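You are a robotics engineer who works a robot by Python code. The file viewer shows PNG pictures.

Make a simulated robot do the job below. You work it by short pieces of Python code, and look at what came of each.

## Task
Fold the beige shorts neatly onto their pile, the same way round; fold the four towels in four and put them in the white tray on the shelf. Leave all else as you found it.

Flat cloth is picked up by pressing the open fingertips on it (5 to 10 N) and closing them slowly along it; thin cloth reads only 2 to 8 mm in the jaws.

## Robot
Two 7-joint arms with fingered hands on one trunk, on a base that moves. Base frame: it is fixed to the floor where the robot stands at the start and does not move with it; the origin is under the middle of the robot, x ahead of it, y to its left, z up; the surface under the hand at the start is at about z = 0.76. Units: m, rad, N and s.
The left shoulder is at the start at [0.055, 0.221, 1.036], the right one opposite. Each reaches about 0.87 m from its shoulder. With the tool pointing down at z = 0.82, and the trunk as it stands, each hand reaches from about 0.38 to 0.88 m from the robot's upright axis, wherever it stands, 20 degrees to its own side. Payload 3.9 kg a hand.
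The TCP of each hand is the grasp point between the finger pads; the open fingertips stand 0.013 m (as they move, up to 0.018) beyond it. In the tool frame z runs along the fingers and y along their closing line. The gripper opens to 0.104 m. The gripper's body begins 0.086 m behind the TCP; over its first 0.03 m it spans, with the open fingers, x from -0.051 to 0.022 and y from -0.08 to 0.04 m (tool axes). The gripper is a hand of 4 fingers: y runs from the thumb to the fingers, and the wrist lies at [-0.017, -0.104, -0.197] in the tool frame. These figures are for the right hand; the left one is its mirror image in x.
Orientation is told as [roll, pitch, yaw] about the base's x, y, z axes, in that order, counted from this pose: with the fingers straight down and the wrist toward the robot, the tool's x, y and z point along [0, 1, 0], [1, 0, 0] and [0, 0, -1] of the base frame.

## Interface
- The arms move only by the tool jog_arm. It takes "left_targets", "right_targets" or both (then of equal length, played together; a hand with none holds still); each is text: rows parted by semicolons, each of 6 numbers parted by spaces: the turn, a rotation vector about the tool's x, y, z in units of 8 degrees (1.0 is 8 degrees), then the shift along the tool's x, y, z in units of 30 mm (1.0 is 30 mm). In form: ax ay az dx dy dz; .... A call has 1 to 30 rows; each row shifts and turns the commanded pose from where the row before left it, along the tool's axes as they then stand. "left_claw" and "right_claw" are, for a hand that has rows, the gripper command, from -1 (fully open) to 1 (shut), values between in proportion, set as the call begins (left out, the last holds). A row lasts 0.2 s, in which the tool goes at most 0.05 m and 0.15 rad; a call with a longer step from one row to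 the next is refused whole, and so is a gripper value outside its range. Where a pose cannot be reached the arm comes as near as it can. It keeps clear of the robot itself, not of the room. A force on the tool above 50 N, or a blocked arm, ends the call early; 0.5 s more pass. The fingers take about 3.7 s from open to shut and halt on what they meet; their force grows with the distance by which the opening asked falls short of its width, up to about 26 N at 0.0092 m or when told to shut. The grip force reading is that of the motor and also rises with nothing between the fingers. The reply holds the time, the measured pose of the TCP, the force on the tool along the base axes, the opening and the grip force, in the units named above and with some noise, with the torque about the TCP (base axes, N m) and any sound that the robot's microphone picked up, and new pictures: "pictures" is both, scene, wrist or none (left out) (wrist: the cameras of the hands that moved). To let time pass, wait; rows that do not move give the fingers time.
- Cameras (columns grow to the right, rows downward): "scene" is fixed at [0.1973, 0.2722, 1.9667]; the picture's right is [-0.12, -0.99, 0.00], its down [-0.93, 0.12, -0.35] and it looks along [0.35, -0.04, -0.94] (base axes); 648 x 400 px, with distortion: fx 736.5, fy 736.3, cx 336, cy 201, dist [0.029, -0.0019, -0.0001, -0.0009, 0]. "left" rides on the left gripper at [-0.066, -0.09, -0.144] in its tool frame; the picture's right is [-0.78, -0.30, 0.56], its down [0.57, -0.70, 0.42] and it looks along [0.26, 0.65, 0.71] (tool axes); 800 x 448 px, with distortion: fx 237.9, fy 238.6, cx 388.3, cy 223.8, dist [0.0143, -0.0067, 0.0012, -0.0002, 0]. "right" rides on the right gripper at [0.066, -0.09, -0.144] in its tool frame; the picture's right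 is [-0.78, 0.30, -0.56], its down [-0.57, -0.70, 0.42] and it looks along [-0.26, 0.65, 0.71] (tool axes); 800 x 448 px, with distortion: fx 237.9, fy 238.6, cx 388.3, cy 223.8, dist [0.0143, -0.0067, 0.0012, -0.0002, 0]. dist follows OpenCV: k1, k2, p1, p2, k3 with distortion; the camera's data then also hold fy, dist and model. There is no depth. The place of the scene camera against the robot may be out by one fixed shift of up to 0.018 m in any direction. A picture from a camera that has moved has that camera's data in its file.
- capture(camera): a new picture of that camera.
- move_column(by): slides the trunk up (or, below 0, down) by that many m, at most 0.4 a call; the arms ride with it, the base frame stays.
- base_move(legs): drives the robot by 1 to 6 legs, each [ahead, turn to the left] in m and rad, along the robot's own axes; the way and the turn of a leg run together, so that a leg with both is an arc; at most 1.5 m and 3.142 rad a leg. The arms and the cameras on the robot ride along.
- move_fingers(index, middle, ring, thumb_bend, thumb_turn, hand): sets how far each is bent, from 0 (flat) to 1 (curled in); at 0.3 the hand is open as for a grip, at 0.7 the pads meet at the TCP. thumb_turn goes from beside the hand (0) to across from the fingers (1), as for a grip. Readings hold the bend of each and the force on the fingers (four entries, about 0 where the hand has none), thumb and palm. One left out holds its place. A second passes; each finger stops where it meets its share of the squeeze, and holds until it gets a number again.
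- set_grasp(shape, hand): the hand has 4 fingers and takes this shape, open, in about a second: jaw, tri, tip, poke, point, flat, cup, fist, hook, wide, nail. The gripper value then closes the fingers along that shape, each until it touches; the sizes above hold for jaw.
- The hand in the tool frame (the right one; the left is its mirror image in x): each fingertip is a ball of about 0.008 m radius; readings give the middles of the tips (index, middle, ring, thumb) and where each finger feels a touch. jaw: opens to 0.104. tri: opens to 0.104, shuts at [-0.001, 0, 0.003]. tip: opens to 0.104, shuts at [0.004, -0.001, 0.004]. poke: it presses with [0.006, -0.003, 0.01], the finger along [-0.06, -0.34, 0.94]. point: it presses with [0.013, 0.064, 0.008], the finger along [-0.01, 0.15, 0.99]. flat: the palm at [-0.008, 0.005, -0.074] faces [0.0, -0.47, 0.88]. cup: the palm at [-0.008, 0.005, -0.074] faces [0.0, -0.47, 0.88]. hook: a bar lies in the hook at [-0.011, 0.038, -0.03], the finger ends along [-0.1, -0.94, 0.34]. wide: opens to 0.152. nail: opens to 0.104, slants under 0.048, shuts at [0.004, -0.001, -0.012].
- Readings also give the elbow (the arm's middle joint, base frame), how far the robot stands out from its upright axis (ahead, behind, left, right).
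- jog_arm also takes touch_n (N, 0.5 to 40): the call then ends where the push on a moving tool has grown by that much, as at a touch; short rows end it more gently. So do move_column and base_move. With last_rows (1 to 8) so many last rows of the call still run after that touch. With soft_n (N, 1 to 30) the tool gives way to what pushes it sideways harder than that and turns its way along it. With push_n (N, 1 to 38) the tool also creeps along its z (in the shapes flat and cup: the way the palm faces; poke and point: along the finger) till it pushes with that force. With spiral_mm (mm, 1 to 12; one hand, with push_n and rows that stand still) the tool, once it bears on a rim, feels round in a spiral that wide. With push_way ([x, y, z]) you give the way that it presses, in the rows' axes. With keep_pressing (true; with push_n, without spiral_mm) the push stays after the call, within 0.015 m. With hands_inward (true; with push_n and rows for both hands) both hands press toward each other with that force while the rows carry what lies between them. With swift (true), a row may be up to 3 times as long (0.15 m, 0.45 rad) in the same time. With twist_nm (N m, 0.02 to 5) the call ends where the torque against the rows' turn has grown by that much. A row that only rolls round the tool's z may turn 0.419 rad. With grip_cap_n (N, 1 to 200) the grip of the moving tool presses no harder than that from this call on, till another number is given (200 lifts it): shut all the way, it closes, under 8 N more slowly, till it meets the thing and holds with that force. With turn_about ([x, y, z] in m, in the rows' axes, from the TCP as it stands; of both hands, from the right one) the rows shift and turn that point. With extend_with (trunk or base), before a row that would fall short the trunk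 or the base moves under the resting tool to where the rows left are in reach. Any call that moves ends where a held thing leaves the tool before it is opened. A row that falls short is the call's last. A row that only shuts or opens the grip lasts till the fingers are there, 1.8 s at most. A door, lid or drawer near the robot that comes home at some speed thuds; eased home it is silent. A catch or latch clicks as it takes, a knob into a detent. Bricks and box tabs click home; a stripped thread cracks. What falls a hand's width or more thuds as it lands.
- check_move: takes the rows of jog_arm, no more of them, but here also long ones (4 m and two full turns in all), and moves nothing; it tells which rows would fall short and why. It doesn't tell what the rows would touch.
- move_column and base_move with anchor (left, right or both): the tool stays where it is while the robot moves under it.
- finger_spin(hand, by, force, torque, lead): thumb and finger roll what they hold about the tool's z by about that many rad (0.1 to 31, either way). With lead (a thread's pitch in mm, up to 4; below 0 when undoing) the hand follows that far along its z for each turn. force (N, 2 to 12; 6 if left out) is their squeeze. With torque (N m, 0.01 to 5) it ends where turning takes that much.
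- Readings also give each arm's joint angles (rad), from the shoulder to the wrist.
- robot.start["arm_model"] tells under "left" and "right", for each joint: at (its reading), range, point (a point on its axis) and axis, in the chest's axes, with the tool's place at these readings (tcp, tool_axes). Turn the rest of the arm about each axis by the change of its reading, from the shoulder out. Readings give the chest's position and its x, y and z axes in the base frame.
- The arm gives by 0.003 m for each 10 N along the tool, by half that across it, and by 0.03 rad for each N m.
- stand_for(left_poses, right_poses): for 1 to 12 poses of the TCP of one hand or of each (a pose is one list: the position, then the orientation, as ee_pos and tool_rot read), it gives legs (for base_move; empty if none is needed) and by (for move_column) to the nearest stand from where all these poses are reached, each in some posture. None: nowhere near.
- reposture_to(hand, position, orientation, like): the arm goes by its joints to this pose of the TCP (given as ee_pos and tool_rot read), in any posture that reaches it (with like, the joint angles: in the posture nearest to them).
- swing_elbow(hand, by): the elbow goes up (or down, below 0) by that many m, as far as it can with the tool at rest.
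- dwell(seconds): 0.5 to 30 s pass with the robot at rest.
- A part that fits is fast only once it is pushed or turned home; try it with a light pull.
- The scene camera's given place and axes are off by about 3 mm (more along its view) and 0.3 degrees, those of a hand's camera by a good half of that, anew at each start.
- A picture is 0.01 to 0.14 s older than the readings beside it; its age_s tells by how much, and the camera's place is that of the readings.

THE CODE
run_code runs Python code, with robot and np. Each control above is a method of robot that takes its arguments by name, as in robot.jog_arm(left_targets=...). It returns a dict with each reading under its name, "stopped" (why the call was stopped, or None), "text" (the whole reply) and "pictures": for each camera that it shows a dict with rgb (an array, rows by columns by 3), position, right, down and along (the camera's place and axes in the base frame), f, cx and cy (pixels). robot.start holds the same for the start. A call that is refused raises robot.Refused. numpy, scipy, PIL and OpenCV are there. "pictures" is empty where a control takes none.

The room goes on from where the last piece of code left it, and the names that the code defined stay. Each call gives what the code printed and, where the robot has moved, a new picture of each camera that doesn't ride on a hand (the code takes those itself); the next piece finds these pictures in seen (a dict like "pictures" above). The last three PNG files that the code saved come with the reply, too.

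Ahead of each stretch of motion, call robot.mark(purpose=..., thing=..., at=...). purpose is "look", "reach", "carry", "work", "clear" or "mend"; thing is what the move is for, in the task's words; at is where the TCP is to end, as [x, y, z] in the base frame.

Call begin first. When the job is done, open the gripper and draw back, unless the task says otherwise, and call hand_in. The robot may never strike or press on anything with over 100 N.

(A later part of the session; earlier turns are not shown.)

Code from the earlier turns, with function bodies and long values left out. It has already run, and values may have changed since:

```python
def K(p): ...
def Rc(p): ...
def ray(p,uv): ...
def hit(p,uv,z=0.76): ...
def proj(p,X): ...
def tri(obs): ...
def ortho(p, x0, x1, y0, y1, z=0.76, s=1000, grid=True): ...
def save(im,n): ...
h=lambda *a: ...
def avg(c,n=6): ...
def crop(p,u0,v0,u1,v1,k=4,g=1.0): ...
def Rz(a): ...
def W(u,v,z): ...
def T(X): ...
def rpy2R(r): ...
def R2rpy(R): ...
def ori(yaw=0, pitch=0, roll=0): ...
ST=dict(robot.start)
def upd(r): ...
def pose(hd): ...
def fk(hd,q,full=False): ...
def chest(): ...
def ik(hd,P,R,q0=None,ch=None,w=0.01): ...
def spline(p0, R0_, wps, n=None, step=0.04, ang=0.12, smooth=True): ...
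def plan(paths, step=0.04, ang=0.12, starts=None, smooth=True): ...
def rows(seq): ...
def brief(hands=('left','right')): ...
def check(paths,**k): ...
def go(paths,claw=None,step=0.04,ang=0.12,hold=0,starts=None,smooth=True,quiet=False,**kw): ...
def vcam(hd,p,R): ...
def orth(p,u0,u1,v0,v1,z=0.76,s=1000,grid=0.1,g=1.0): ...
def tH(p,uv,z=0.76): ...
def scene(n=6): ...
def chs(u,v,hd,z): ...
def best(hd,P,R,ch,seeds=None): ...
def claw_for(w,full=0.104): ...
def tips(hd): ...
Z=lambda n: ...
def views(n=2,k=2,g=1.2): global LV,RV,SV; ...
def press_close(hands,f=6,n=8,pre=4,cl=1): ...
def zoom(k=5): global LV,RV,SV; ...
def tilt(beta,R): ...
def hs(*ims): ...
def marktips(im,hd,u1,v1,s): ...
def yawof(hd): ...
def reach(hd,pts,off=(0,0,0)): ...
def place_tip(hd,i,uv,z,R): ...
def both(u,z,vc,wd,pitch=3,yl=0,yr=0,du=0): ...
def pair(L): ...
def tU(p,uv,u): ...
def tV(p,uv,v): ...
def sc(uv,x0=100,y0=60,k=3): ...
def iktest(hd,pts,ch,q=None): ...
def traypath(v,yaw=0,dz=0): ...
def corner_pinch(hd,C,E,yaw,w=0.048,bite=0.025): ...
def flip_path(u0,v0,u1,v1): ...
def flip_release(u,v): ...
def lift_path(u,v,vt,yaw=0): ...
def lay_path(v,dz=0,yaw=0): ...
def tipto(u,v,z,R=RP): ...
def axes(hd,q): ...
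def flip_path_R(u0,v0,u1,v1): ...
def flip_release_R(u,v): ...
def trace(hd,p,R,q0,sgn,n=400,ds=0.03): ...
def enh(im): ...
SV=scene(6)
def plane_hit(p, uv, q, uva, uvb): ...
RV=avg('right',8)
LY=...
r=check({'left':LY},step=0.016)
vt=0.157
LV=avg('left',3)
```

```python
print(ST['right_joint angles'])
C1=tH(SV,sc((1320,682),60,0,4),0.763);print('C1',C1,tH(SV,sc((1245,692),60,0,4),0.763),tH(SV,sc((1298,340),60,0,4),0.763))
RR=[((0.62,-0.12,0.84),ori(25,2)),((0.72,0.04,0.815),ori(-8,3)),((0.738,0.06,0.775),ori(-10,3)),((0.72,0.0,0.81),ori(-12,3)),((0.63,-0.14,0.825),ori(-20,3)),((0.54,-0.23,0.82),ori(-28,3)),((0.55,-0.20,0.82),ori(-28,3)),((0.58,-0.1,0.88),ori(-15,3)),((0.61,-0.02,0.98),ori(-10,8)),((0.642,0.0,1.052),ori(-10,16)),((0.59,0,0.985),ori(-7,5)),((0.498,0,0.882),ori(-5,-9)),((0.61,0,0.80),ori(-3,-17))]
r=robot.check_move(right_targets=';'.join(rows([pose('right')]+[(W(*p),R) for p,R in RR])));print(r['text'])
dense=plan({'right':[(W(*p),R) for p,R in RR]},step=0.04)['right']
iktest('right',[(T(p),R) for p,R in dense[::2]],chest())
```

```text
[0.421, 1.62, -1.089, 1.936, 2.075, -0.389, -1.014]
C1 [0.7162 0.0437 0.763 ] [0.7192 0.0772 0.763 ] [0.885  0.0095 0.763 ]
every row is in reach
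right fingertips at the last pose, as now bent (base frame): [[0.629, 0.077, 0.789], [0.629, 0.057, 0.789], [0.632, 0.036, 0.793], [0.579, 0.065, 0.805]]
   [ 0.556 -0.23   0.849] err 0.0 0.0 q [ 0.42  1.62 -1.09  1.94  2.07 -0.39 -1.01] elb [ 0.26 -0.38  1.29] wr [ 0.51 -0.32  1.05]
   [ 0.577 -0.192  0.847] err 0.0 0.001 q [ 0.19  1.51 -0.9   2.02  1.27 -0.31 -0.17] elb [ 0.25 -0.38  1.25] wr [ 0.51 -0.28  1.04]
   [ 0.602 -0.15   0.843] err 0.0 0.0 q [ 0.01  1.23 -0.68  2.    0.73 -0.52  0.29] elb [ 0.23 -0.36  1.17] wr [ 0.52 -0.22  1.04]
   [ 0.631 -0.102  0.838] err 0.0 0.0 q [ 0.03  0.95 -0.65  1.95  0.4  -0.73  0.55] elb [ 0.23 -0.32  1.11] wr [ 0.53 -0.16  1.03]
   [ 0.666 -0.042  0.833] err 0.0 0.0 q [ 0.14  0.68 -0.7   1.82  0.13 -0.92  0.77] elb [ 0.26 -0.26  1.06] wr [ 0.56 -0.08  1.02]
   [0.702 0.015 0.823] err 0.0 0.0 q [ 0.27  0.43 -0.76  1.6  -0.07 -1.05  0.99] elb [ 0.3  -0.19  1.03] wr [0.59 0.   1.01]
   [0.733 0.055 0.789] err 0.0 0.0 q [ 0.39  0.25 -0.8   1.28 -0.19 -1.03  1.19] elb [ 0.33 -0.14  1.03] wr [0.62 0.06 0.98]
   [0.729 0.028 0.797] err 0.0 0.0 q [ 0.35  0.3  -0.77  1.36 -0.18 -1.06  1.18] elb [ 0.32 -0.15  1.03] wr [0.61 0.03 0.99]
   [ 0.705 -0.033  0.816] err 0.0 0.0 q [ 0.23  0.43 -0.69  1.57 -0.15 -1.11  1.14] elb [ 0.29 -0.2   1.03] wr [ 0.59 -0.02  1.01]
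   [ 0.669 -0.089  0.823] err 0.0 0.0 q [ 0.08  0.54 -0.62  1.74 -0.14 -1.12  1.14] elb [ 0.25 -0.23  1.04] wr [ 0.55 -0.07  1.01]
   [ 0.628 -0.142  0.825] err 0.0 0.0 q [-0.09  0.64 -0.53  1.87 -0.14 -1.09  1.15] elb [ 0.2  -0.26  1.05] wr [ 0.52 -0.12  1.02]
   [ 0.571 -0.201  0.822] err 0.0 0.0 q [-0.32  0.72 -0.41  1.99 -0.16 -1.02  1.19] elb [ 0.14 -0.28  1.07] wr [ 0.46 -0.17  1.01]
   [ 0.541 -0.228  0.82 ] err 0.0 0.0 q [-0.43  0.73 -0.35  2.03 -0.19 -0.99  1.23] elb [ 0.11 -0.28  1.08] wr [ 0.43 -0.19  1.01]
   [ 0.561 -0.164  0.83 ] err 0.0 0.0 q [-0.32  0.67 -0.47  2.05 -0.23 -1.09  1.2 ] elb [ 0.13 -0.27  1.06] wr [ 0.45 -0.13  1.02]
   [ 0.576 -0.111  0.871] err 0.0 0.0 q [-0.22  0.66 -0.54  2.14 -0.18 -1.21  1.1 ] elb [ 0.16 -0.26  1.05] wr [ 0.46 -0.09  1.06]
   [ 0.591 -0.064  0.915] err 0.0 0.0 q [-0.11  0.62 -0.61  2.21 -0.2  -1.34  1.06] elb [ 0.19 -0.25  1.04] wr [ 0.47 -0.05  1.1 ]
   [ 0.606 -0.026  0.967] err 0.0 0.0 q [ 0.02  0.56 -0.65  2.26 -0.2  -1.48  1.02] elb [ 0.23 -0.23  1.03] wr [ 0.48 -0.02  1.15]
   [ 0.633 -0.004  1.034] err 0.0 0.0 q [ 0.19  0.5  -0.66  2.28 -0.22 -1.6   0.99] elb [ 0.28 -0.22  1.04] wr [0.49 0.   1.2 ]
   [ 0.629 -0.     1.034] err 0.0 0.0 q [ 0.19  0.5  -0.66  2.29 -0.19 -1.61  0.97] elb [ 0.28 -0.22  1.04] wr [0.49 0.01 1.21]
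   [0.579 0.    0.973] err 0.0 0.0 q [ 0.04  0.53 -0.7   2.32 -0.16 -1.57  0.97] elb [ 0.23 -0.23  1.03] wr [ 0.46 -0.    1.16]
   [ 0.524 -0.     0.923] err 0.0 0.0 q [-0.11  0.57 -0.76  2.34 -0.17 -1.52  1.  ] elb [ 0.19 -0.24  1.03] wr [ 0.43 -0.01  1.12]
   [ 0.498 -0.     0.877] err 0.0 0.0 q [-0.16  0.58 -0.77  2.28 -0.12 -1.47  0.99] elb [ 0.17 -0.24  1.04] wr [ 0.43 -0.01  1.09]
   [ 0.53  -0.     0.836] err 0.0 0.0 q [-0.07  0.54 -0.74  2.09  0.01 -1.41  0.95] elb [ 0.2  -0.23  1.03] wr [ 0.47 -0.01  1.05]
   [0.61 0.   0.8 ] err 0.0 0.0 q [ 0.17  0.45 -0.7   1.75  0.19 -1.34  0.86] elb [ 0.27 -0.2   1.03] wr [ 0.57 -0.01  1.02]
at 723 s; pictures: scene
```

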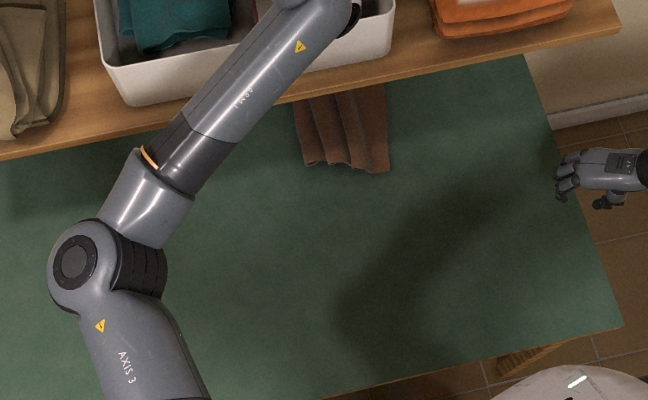

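```python
PL=[(W(0.73,0.25,1.275),ori(-3,28)),(W(0.635,0.31,1.19),ori(-5,14)),(W(0.615,0.35,1.07),ori(-8,5)),(W(0.60,0.35,0.89),ori(-20,3))]
PR=[(W(0.585,-0.18,0.847),ori(40,1)),(W(0.62,-0.115,0.84),ori(24,2)),(W(0.67,-0.035,0.828),ori(6,3)),(W(0.735,0.057,0.80),ori(-10,3))]
r=check({'left':PL,'right':PR},step=0.035)
if 'every row' in r['text']:
    robot.mark(purpose='reach',thing='brown towel',at=W(0.738,0.06,0.775).tolist())
    go({'left':PL,'right':PR},step=0.035,claw={'left':claw_for(0.046),'right':claw_for(0.046)})
    print(tips('right').round(3).tolist())
    views(3,2,1.3)
```

```text
18 rows: every row is in reach
left fingertips at the last pose, as now bent (base frame): [[0.59, 0.395, 0.888], [0.595, 0.415, 0.888], [0.6, 0.436, 0.892], [0.524, 0.421, 0.885]]
right fingertips at the last pose, as now bent (base frame): [[0.75, 0.144, 0.798], [0.748, 0.124, 0.798], [0.747, 0.103, 0.802], [0.697, 0.138, 0.796]]
left T [0.5992 0.3499 0.8895] rpy [ -0.1  -3.  -20.2] F [0.0, 0.6, -0.2] w 0.0464 gf 0.1 elb [0.2  0.58 1.11]
right T [0.734  0.0575 0.8012] rpy [ -0.1  -3.  -10. ] F [1.2, -0.5, 0.4] w 0.0447 gf 0.0 elb [ 0.35 -0.15  1.04]
t 727.5 stopped None chest [0.1208 0.1234 1.289 ]
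[[0.766, 0.061, 0.799], [0.763, 0.042, 0.799], [0.759, 0.021, 0.802], [0.702, 0.063, 0.796]]
at 728 s; pictures: scene, a.png, b.png
```

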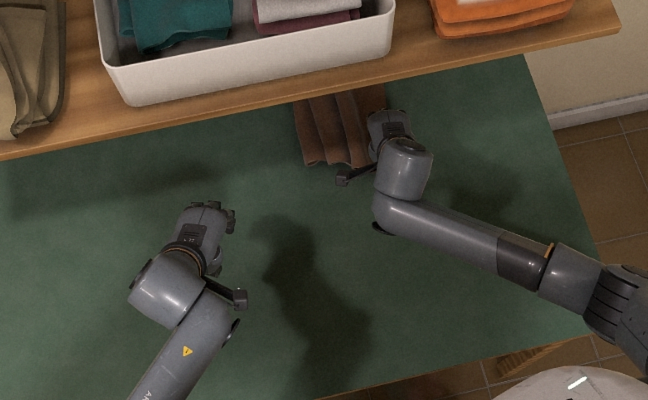

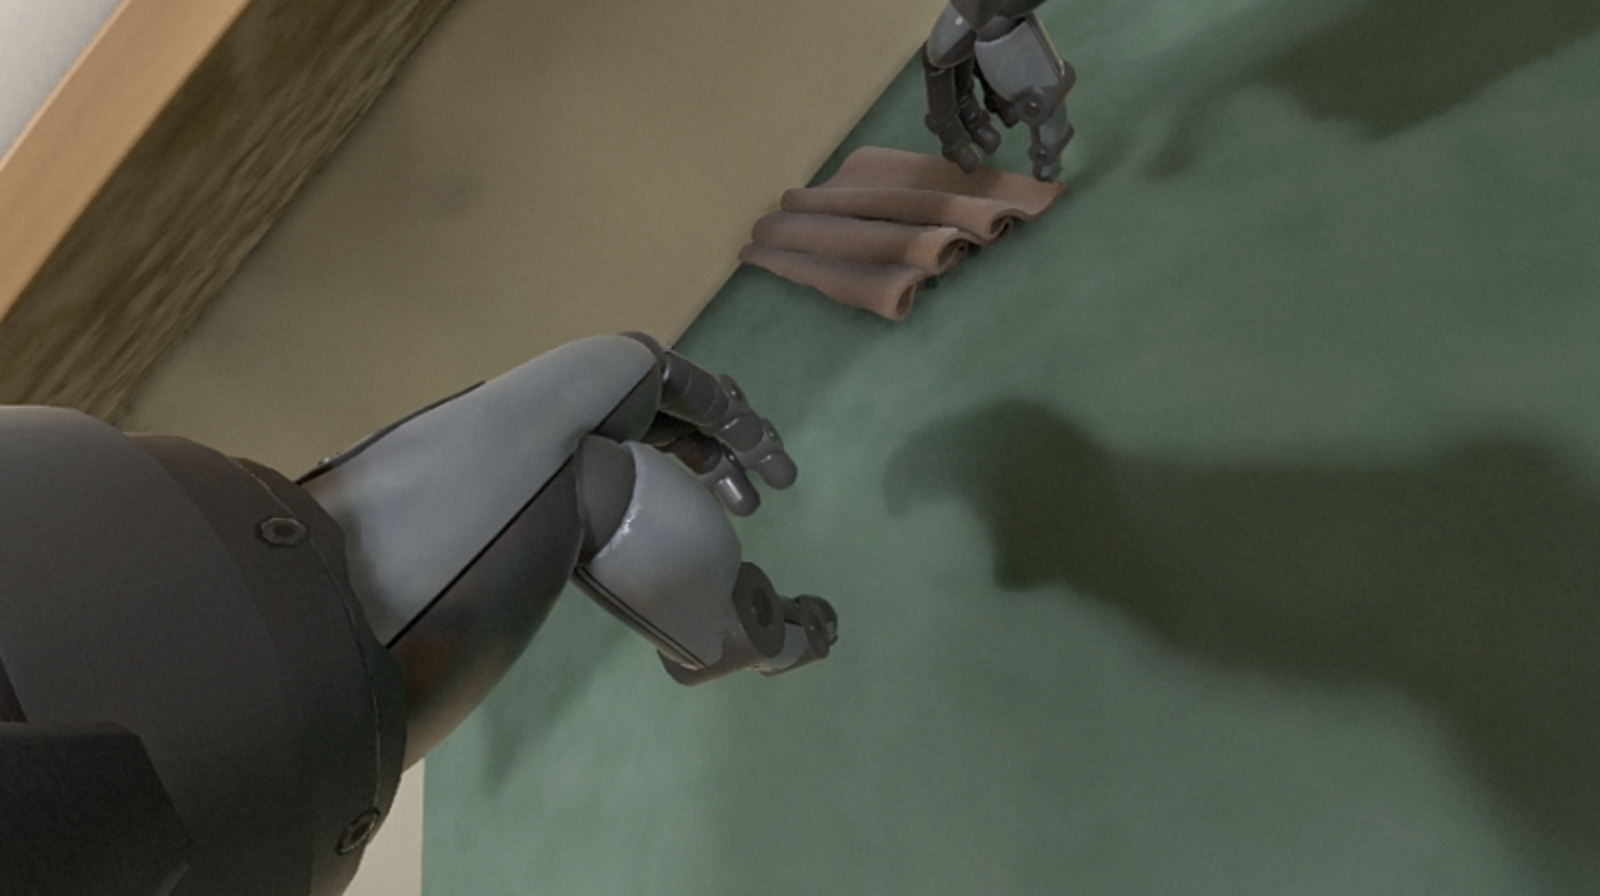

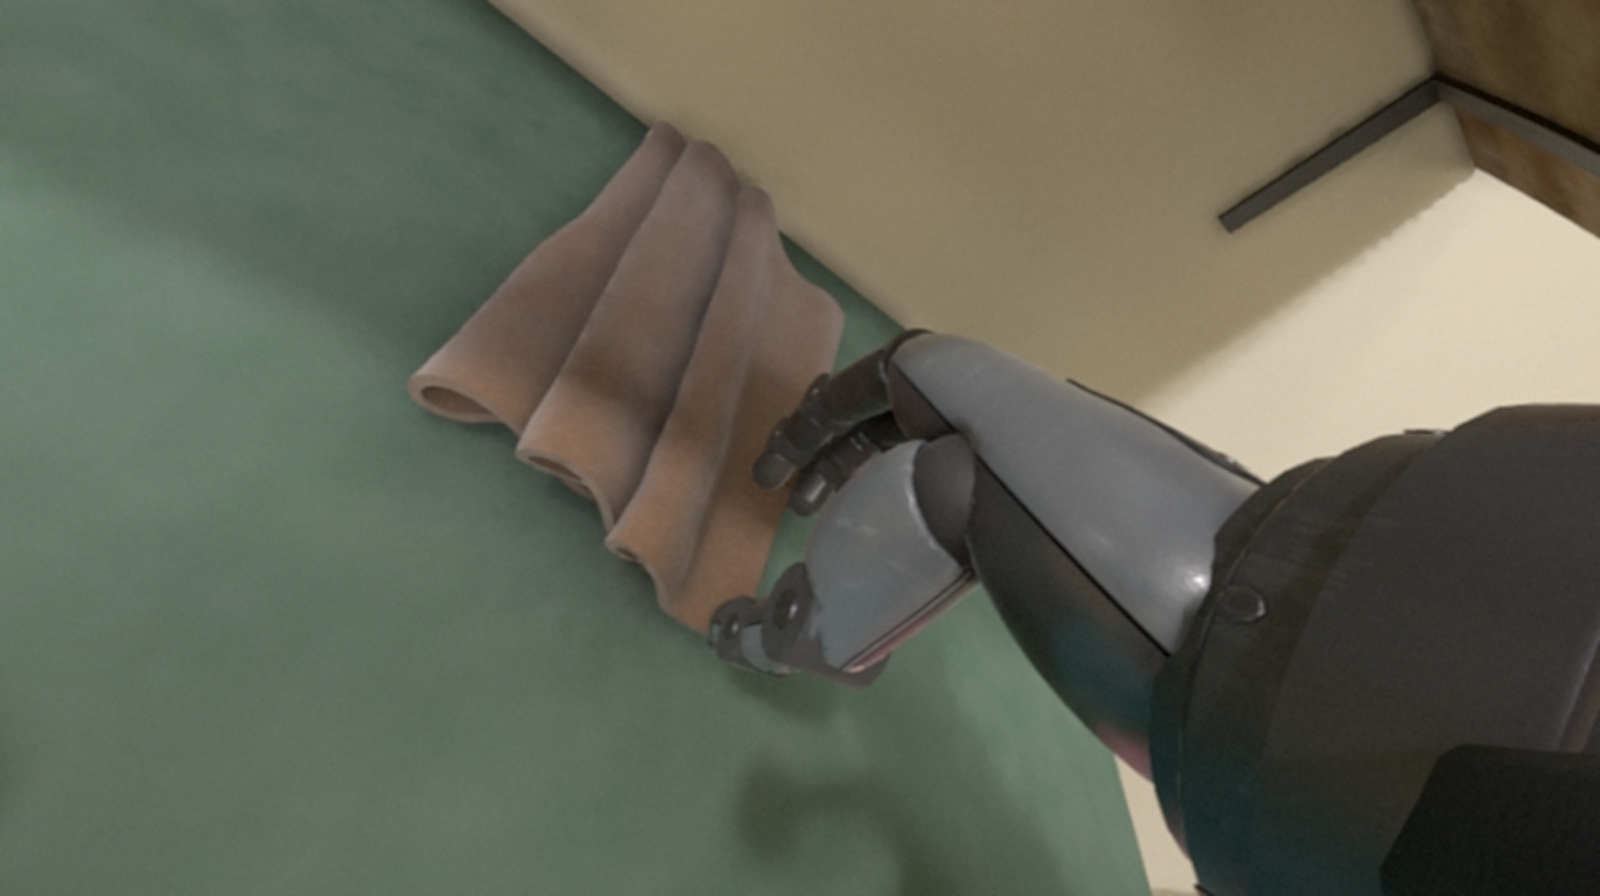

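```python
for uv in [(662,607),(705,633),(757,595),(783,515),(843,320),(685,580),(715,490)]: print(uv,tH(RV,h(*uv),0.762))
print(tH(LV,h(1064,182),0.762))
```

```text
(662, 607) [0.7127 0.0782 0.762 ]
(705, 633) [0.7088 0.0582 0.762 ]
(757, 595) [0.7313 0.0376 0.762 ]
(783, 515) [0.7758 0.0298 0.762 ]
(843, 320) [ 0.9679 -0.0007  0.762 ]
(685, 580) [0.7259 0.072  0.762 ]
(715, 490) [0.7716 0.0689 0.762 ]
[0.7164 0.044  0.762 ]
at 728 s; pictures: none, as the robot has not moved
```

```python
go({'right':[(W(0.734,0.0565,0.778),ori(-10,3))]},step=0.012)
press_close(['right'],f=6,n=6,pre=4)
robot.mark(purpose='work',thing='brown towel',at=W(0.54,-0.23,0.82).tolist())
go({'right':[(W(0.728,0.04,0.80),ori(-11,3)),(W(0.712,-0.01,0.818),ori(-13,3))]},step=0.018)
views(2,2,1.3)
```

```text
right T [0.7343 0.0565 0.7771] rpy [ -0.1  -3.  -10. ] F [1.4, -0.4, 0.4] w 0.0447 gf 0.1 elb [ 0.35 -0.14  1.04]
t 728.4 stopped None chest [0.1214 0.124  1.2891]
right T [0.7348 0.0565 0.7719] rpy [  0.   -3.1 -10. ] F [0.6, -1.6, 5.6] w 0.0449 gf 0.0 elb [ 0.35 -0.14  1.04]
t 729.3 stopped None chest [0.1202 0.124  1.2891]
right T [0.7369 0.0562 0.7724] rpy [-0.1 -3.5 -9.8] F [4.4, -0.8, 6.6] w 0.0 gf 26.0 elb [ 0.35 -0.14  1.04]
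t 732.9 stopped None chest [0.1209 0.1239 1.289 ]
right [[0.739, 0.063, 0.768], [0.737, 0.046, 0.767], [0.732, 0.028, 0.773], [0.721, 0.059, 0.769]]
right T [ 0.7099 -0.0101  0.8137] rpy [  0.   -2.7 -12.9] F [0.8, 0.0, -0.4] w 0.0 gf 26.0 elb [ 0.31 -0.2   1.04]
t 734.5 stopped None chest [0.1217 0.1242 1.2892]
at 735 s; pictures: scene, a.png, b.png
```

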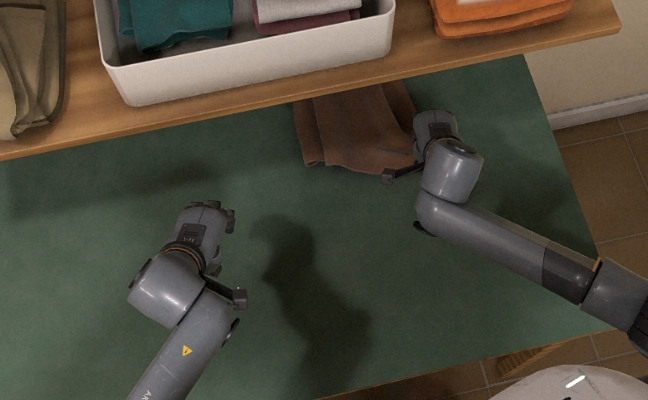

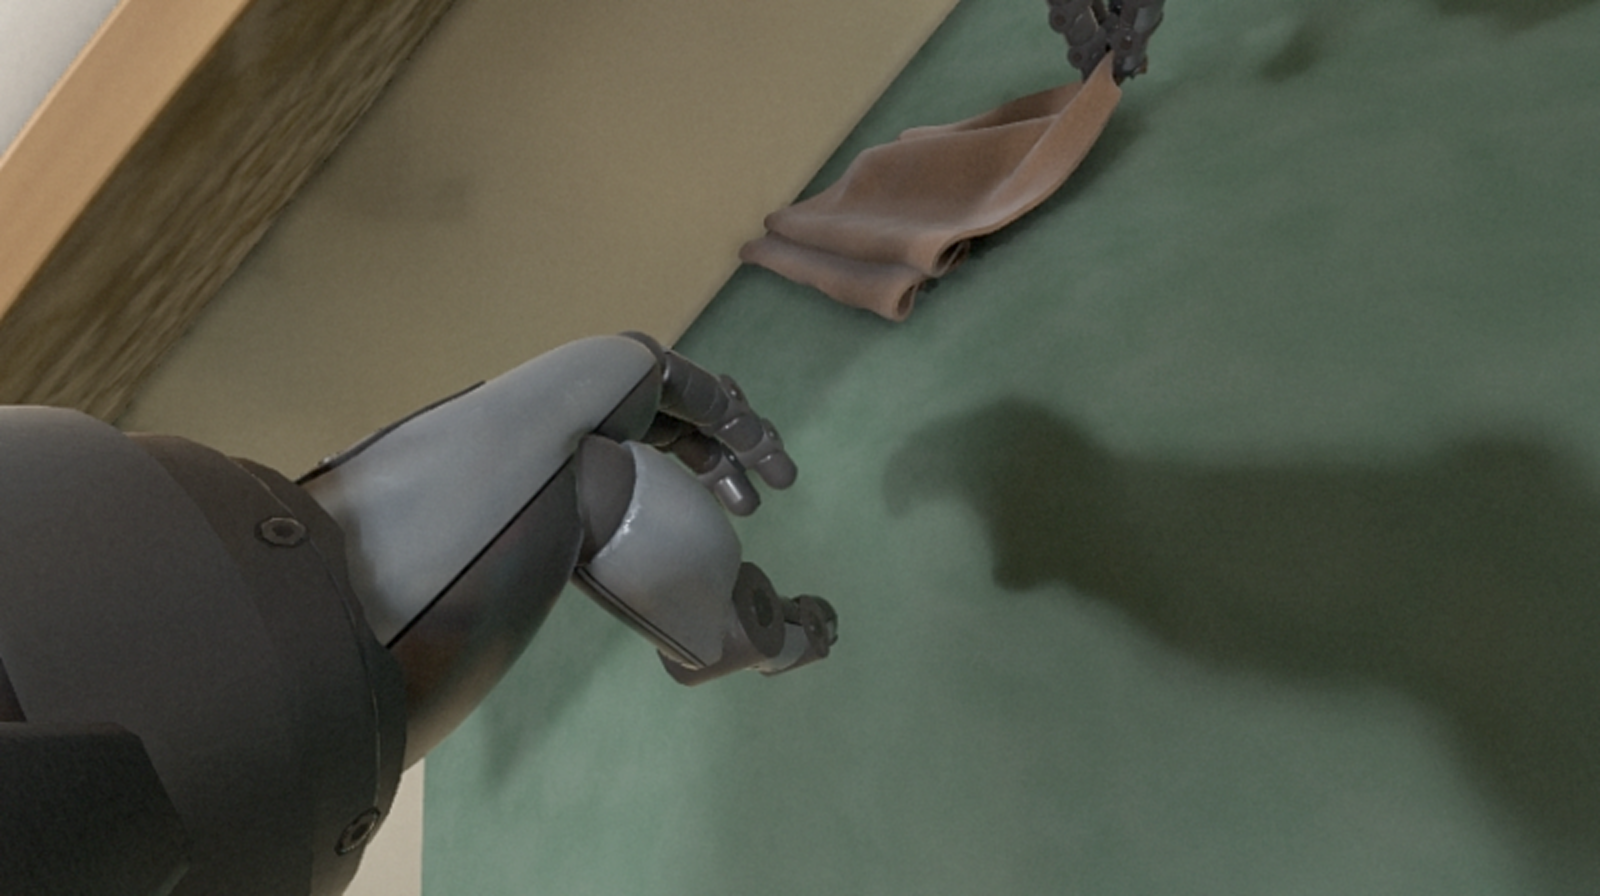

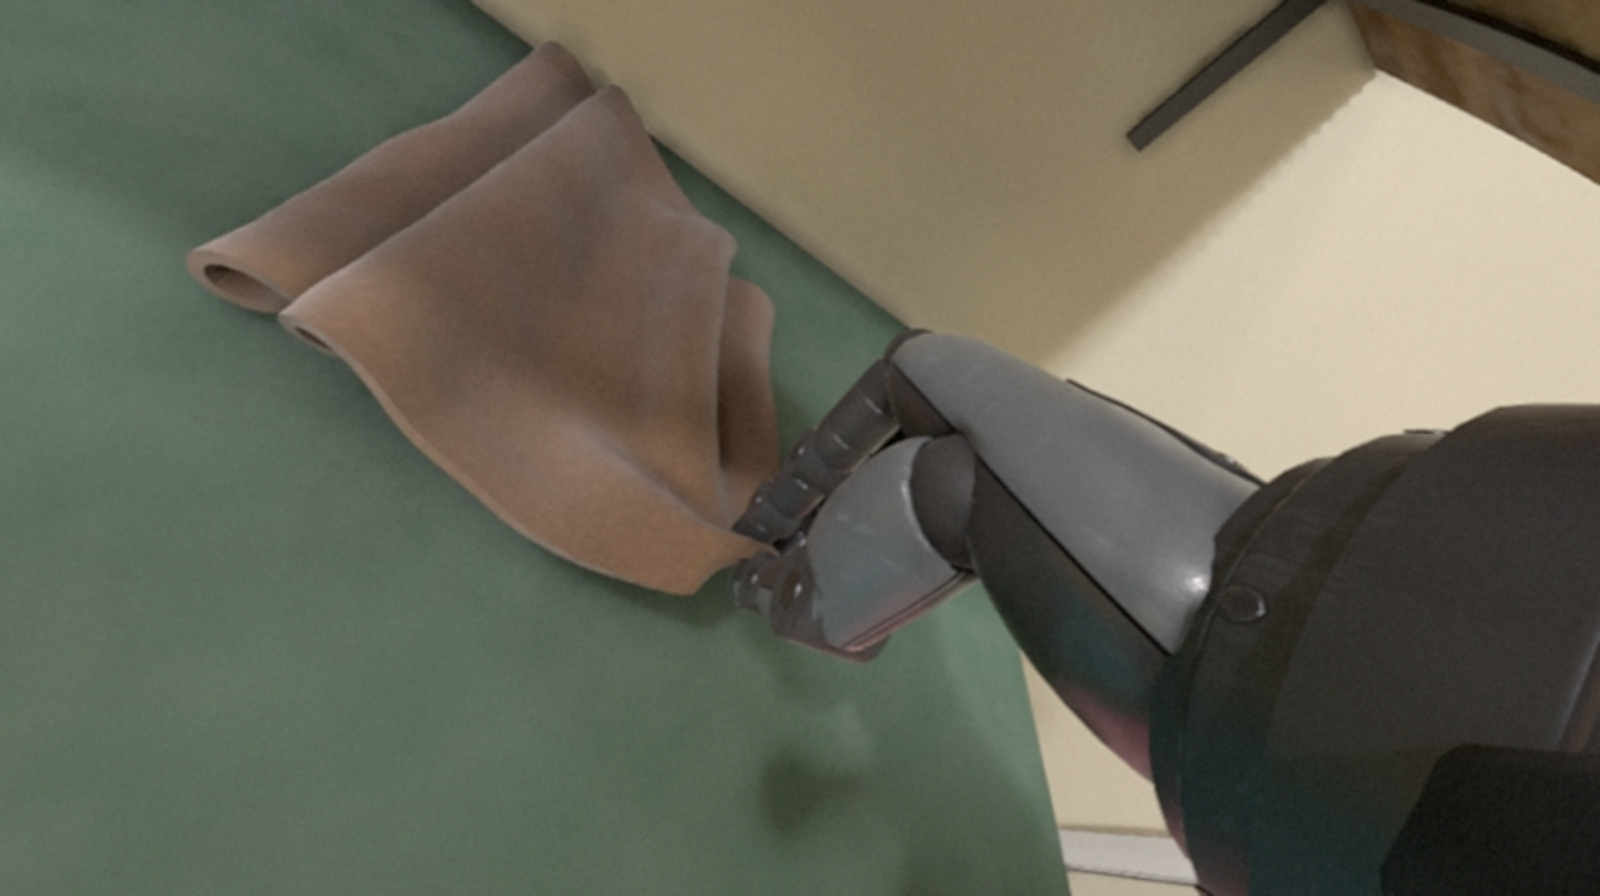

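```python
go({'right':[(W(0.67,-0.11,0.822),ori(-17,3)),(W(0.61,-0.205,0.82),ori(-22,3))]},step=0.022)
views(2,2,1.3);save(crop(SV,200,40,620,300,3,1.2),'c.png')
```

```text
right T [ 0.6087 -0.2051  0.8205] rpy [  0.2  -3.  -22.1] F [1.7, -0.1, -0.3] w 0.0 gf 26.0 elb [ 0.19 -0.31  1.09]
t 737.1 stopped None chest [0.1208 0.1236 1.2892]
at 737 s; pictures: scene, a.png, b.png, c.png
```

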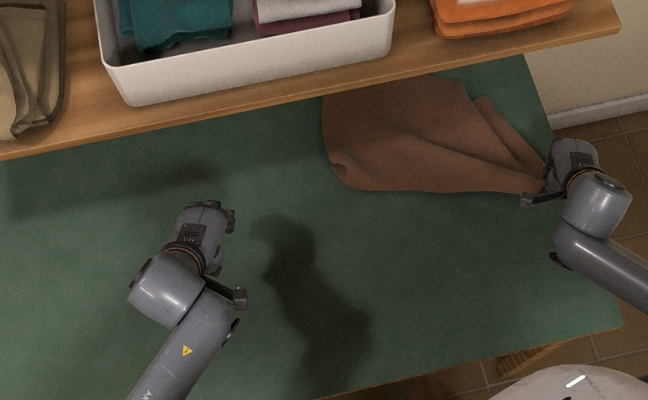

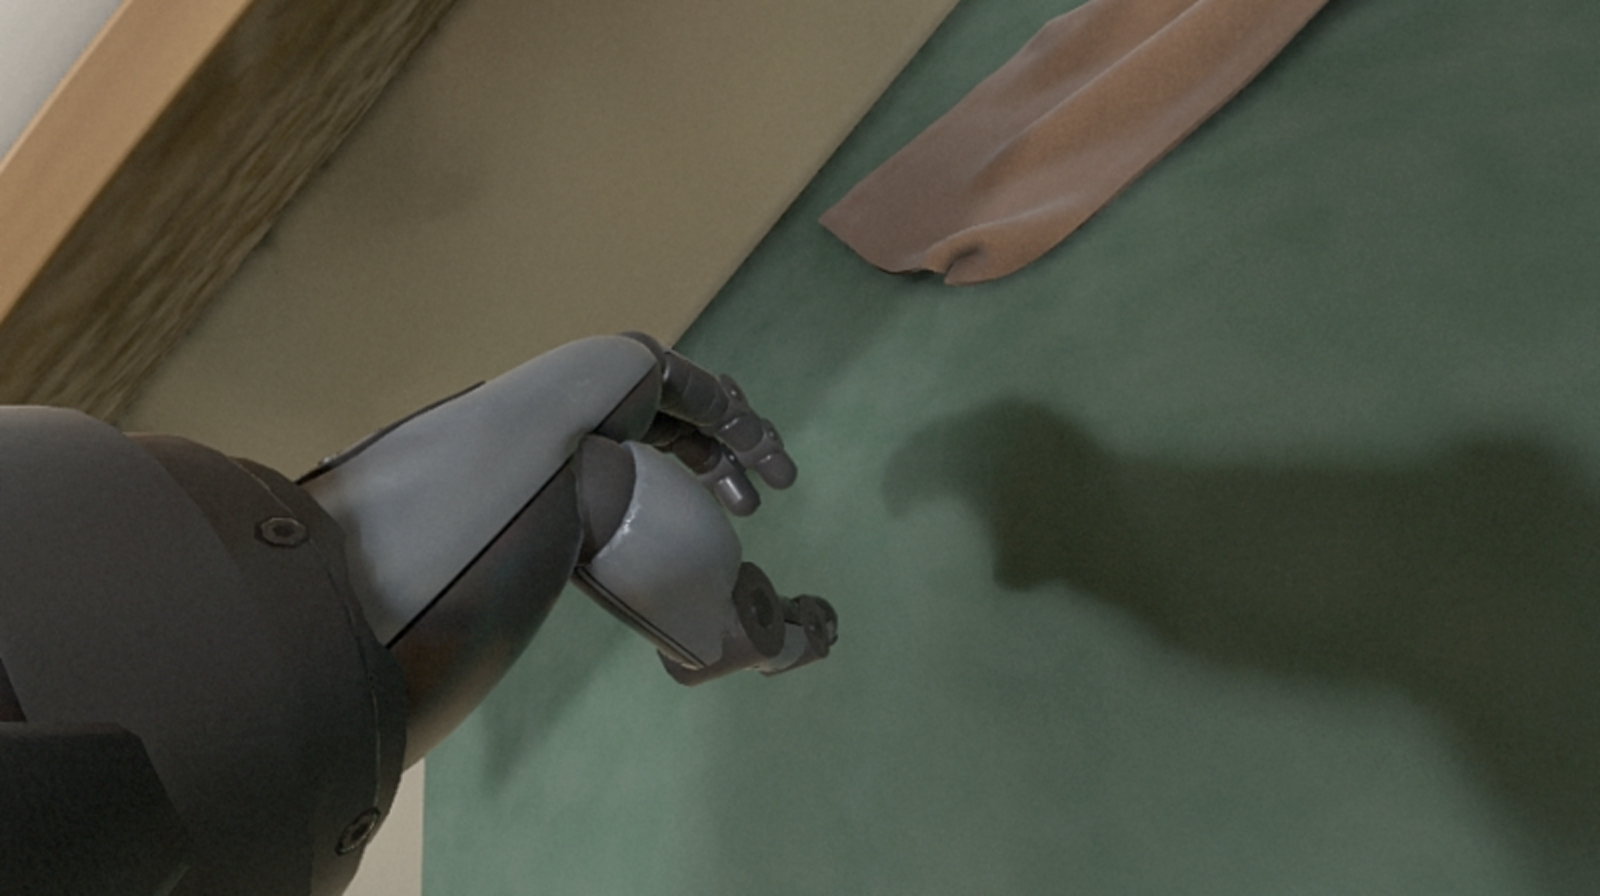

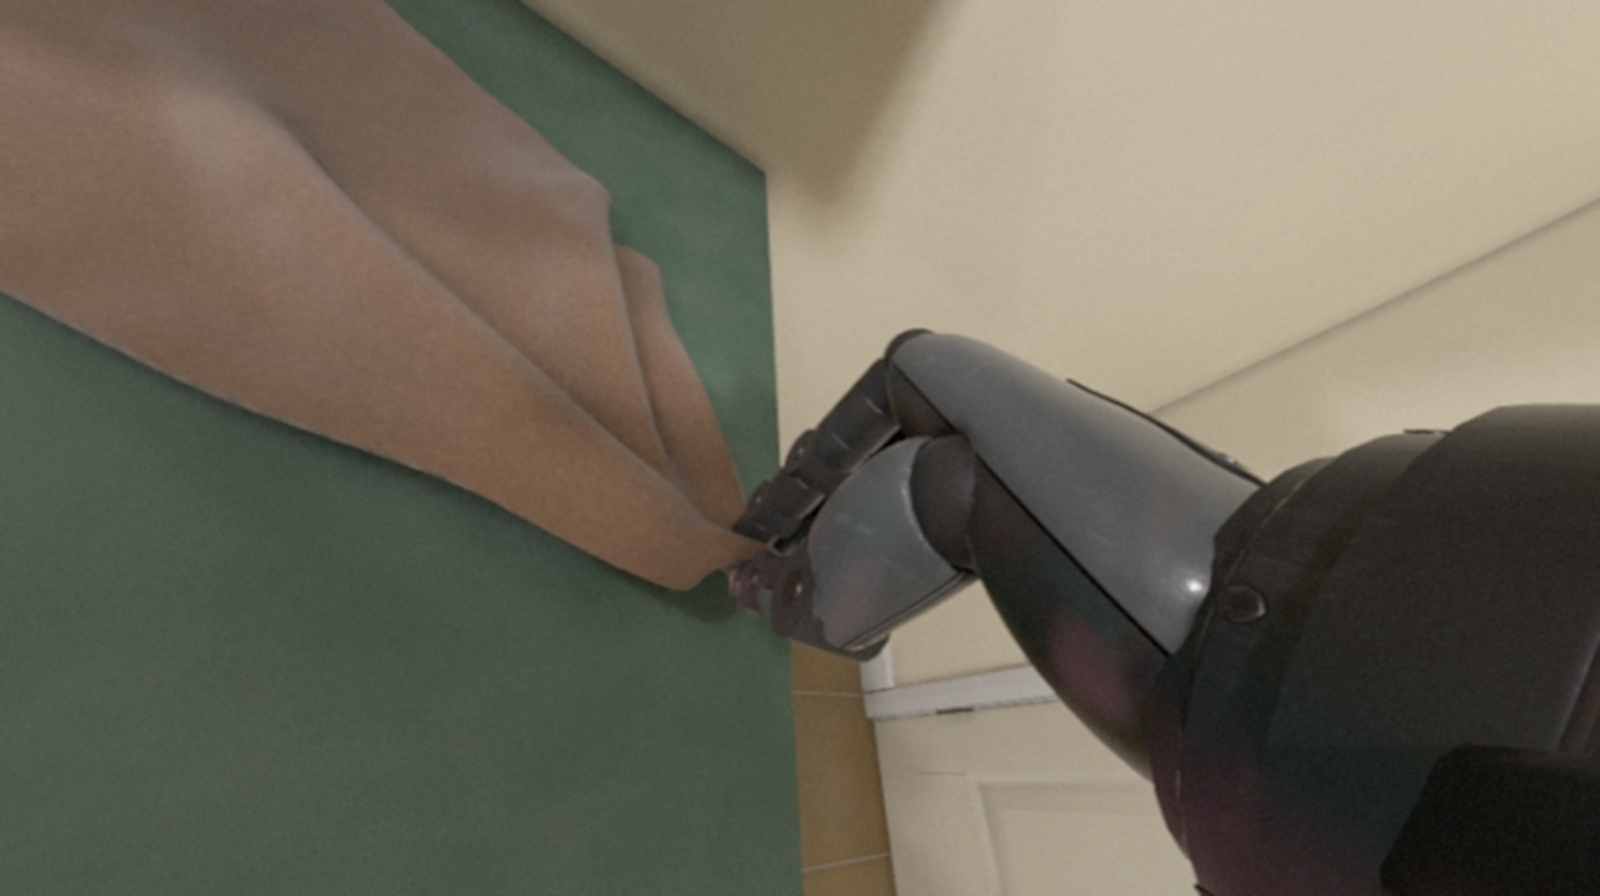

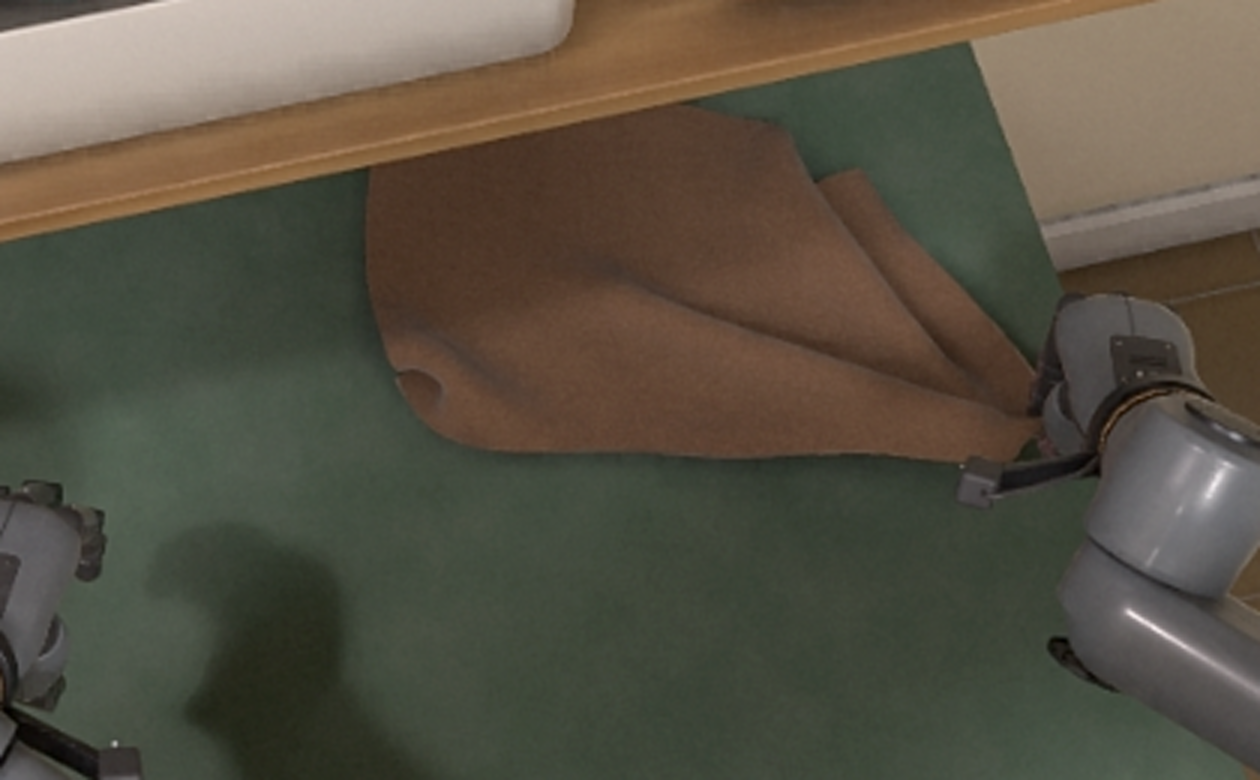

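```python
LV=avg('left',8);SV=scene(8)
save(enh(crop(LV,400,80,560,160,9,1.3)),'a.png')
save(enh(orth(SV,0.55,0.9,-0.28,0.22,0.763,2600,0.05,1.3)),'c.png')
print(tH(LV,h(820,220),0.762),tH(LV,h(947,282),0.762),tH(LV,h(890,272),0.762),tH(LV,h(1010,272),0.762))
```

```text
[0.9528 0.1065 0.762 ] [0.7439 0.1444 0.762 ] [0.8045 0.1475 0.762 ] [0.7024 0.1255 0.762 ]
at 737 s; pictures: a.png, c.png
```

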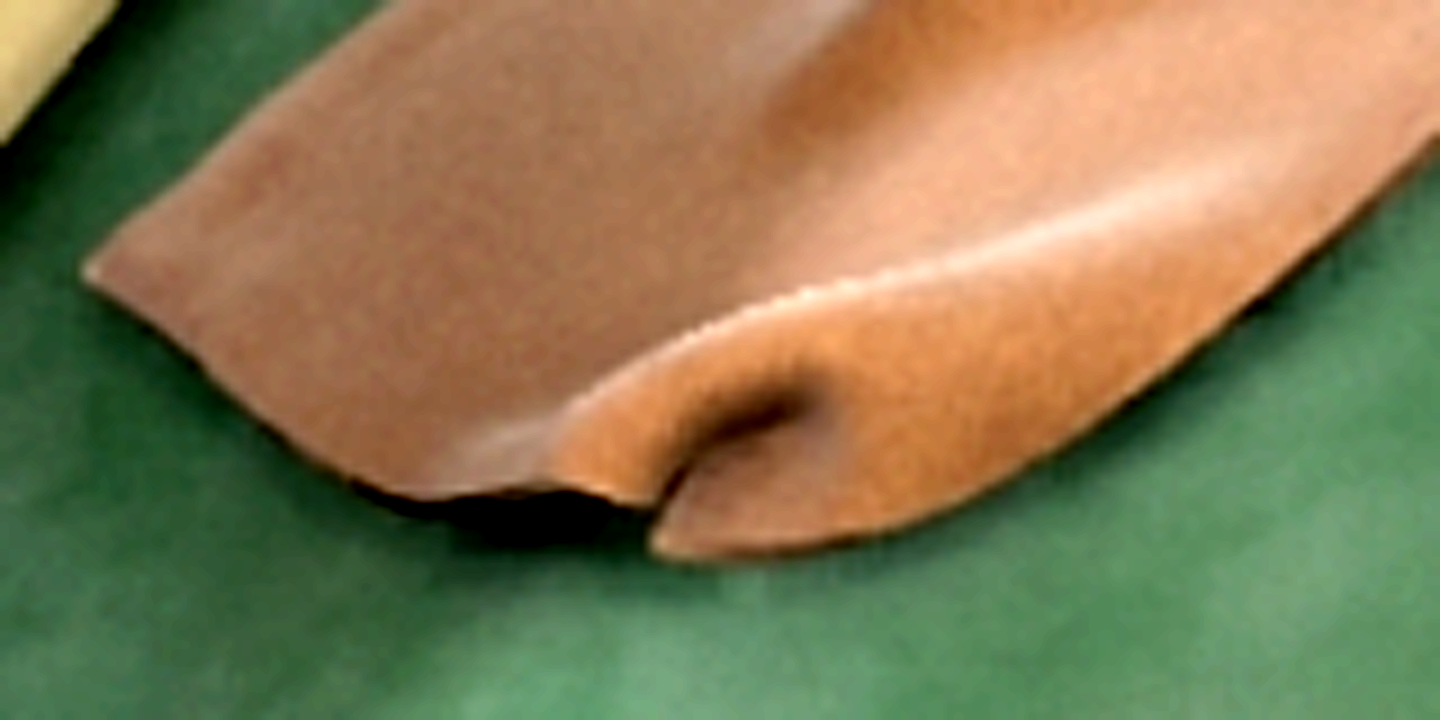

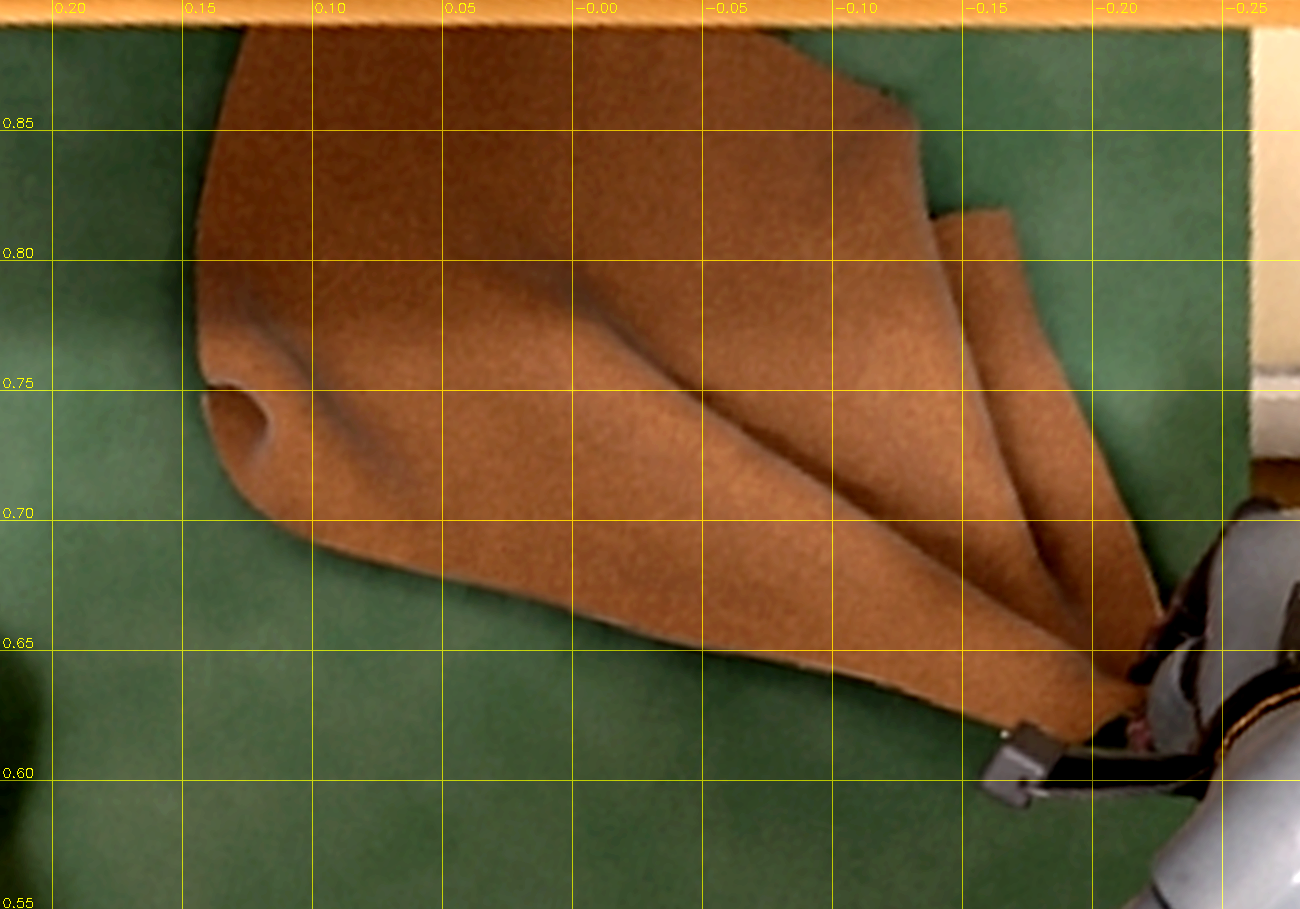

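```python
R=ori(-20,-3);ft=np.array(ST['left_fingertips'])
off=T(R@ft[0]);print(off,T(ft@R.T))
P=np.array([0.733,0.131])-off[:2]
PL=[(W(0.66,0.24,0.835),ori(-20,0)),(W(P[0]-0.002,P[1]+0.002,0.80),R)]
r=check({'left':PL+[(W(P[0],P[1],0.775),R)]},step=0.03)
if 'every row' in r['text']:
    robot.mark(purpose='reach',thing='brown towel',at=W(P[0],P[1],0.776).tolist())
    go({'left':PL},step=0.03)
    print(tips('left').round(3).tolist())
    LV=avg('left',5);save(enh(crop(LV,300,120,600,340,5,1.3)),'a.png')
```

```text
[ 0.0245 -0.02   -0.0057] [[ 0.0245 -0.02   -0.0057]
 [ 0.0314 -0.0003 -0.0048]
 [ 0.0405  0.0188 -0.0029]
 [-0.0292  0.0107 -0.0008]]
9 rows: every row is in reach
left fingertips at the last pose, as now bent (base frame): [[0.716, 0.21, 0.769], [0.72, 0.23, 0.77], [0.726, 0.251, 0.772], [0.658, 0.234, 0.775]]
left T [0.707  0.1535 0.7995] rpy [ -0.1   3.1 -20. ] F [0.3, 0.8, -0.3] w 0.0464 gf 0.1 elb [0.34 0.4  1.05]
t 739.7 stopped None chest [0.121  0.1244 1.2893]
[[0.731, 0.134, 0.794], [0.738, 0.153, 0.795], [0.747, 0.172, 0.797], [0.678, 0.164, 0.799]]
at 740 s; pictures: scene, a.png
```

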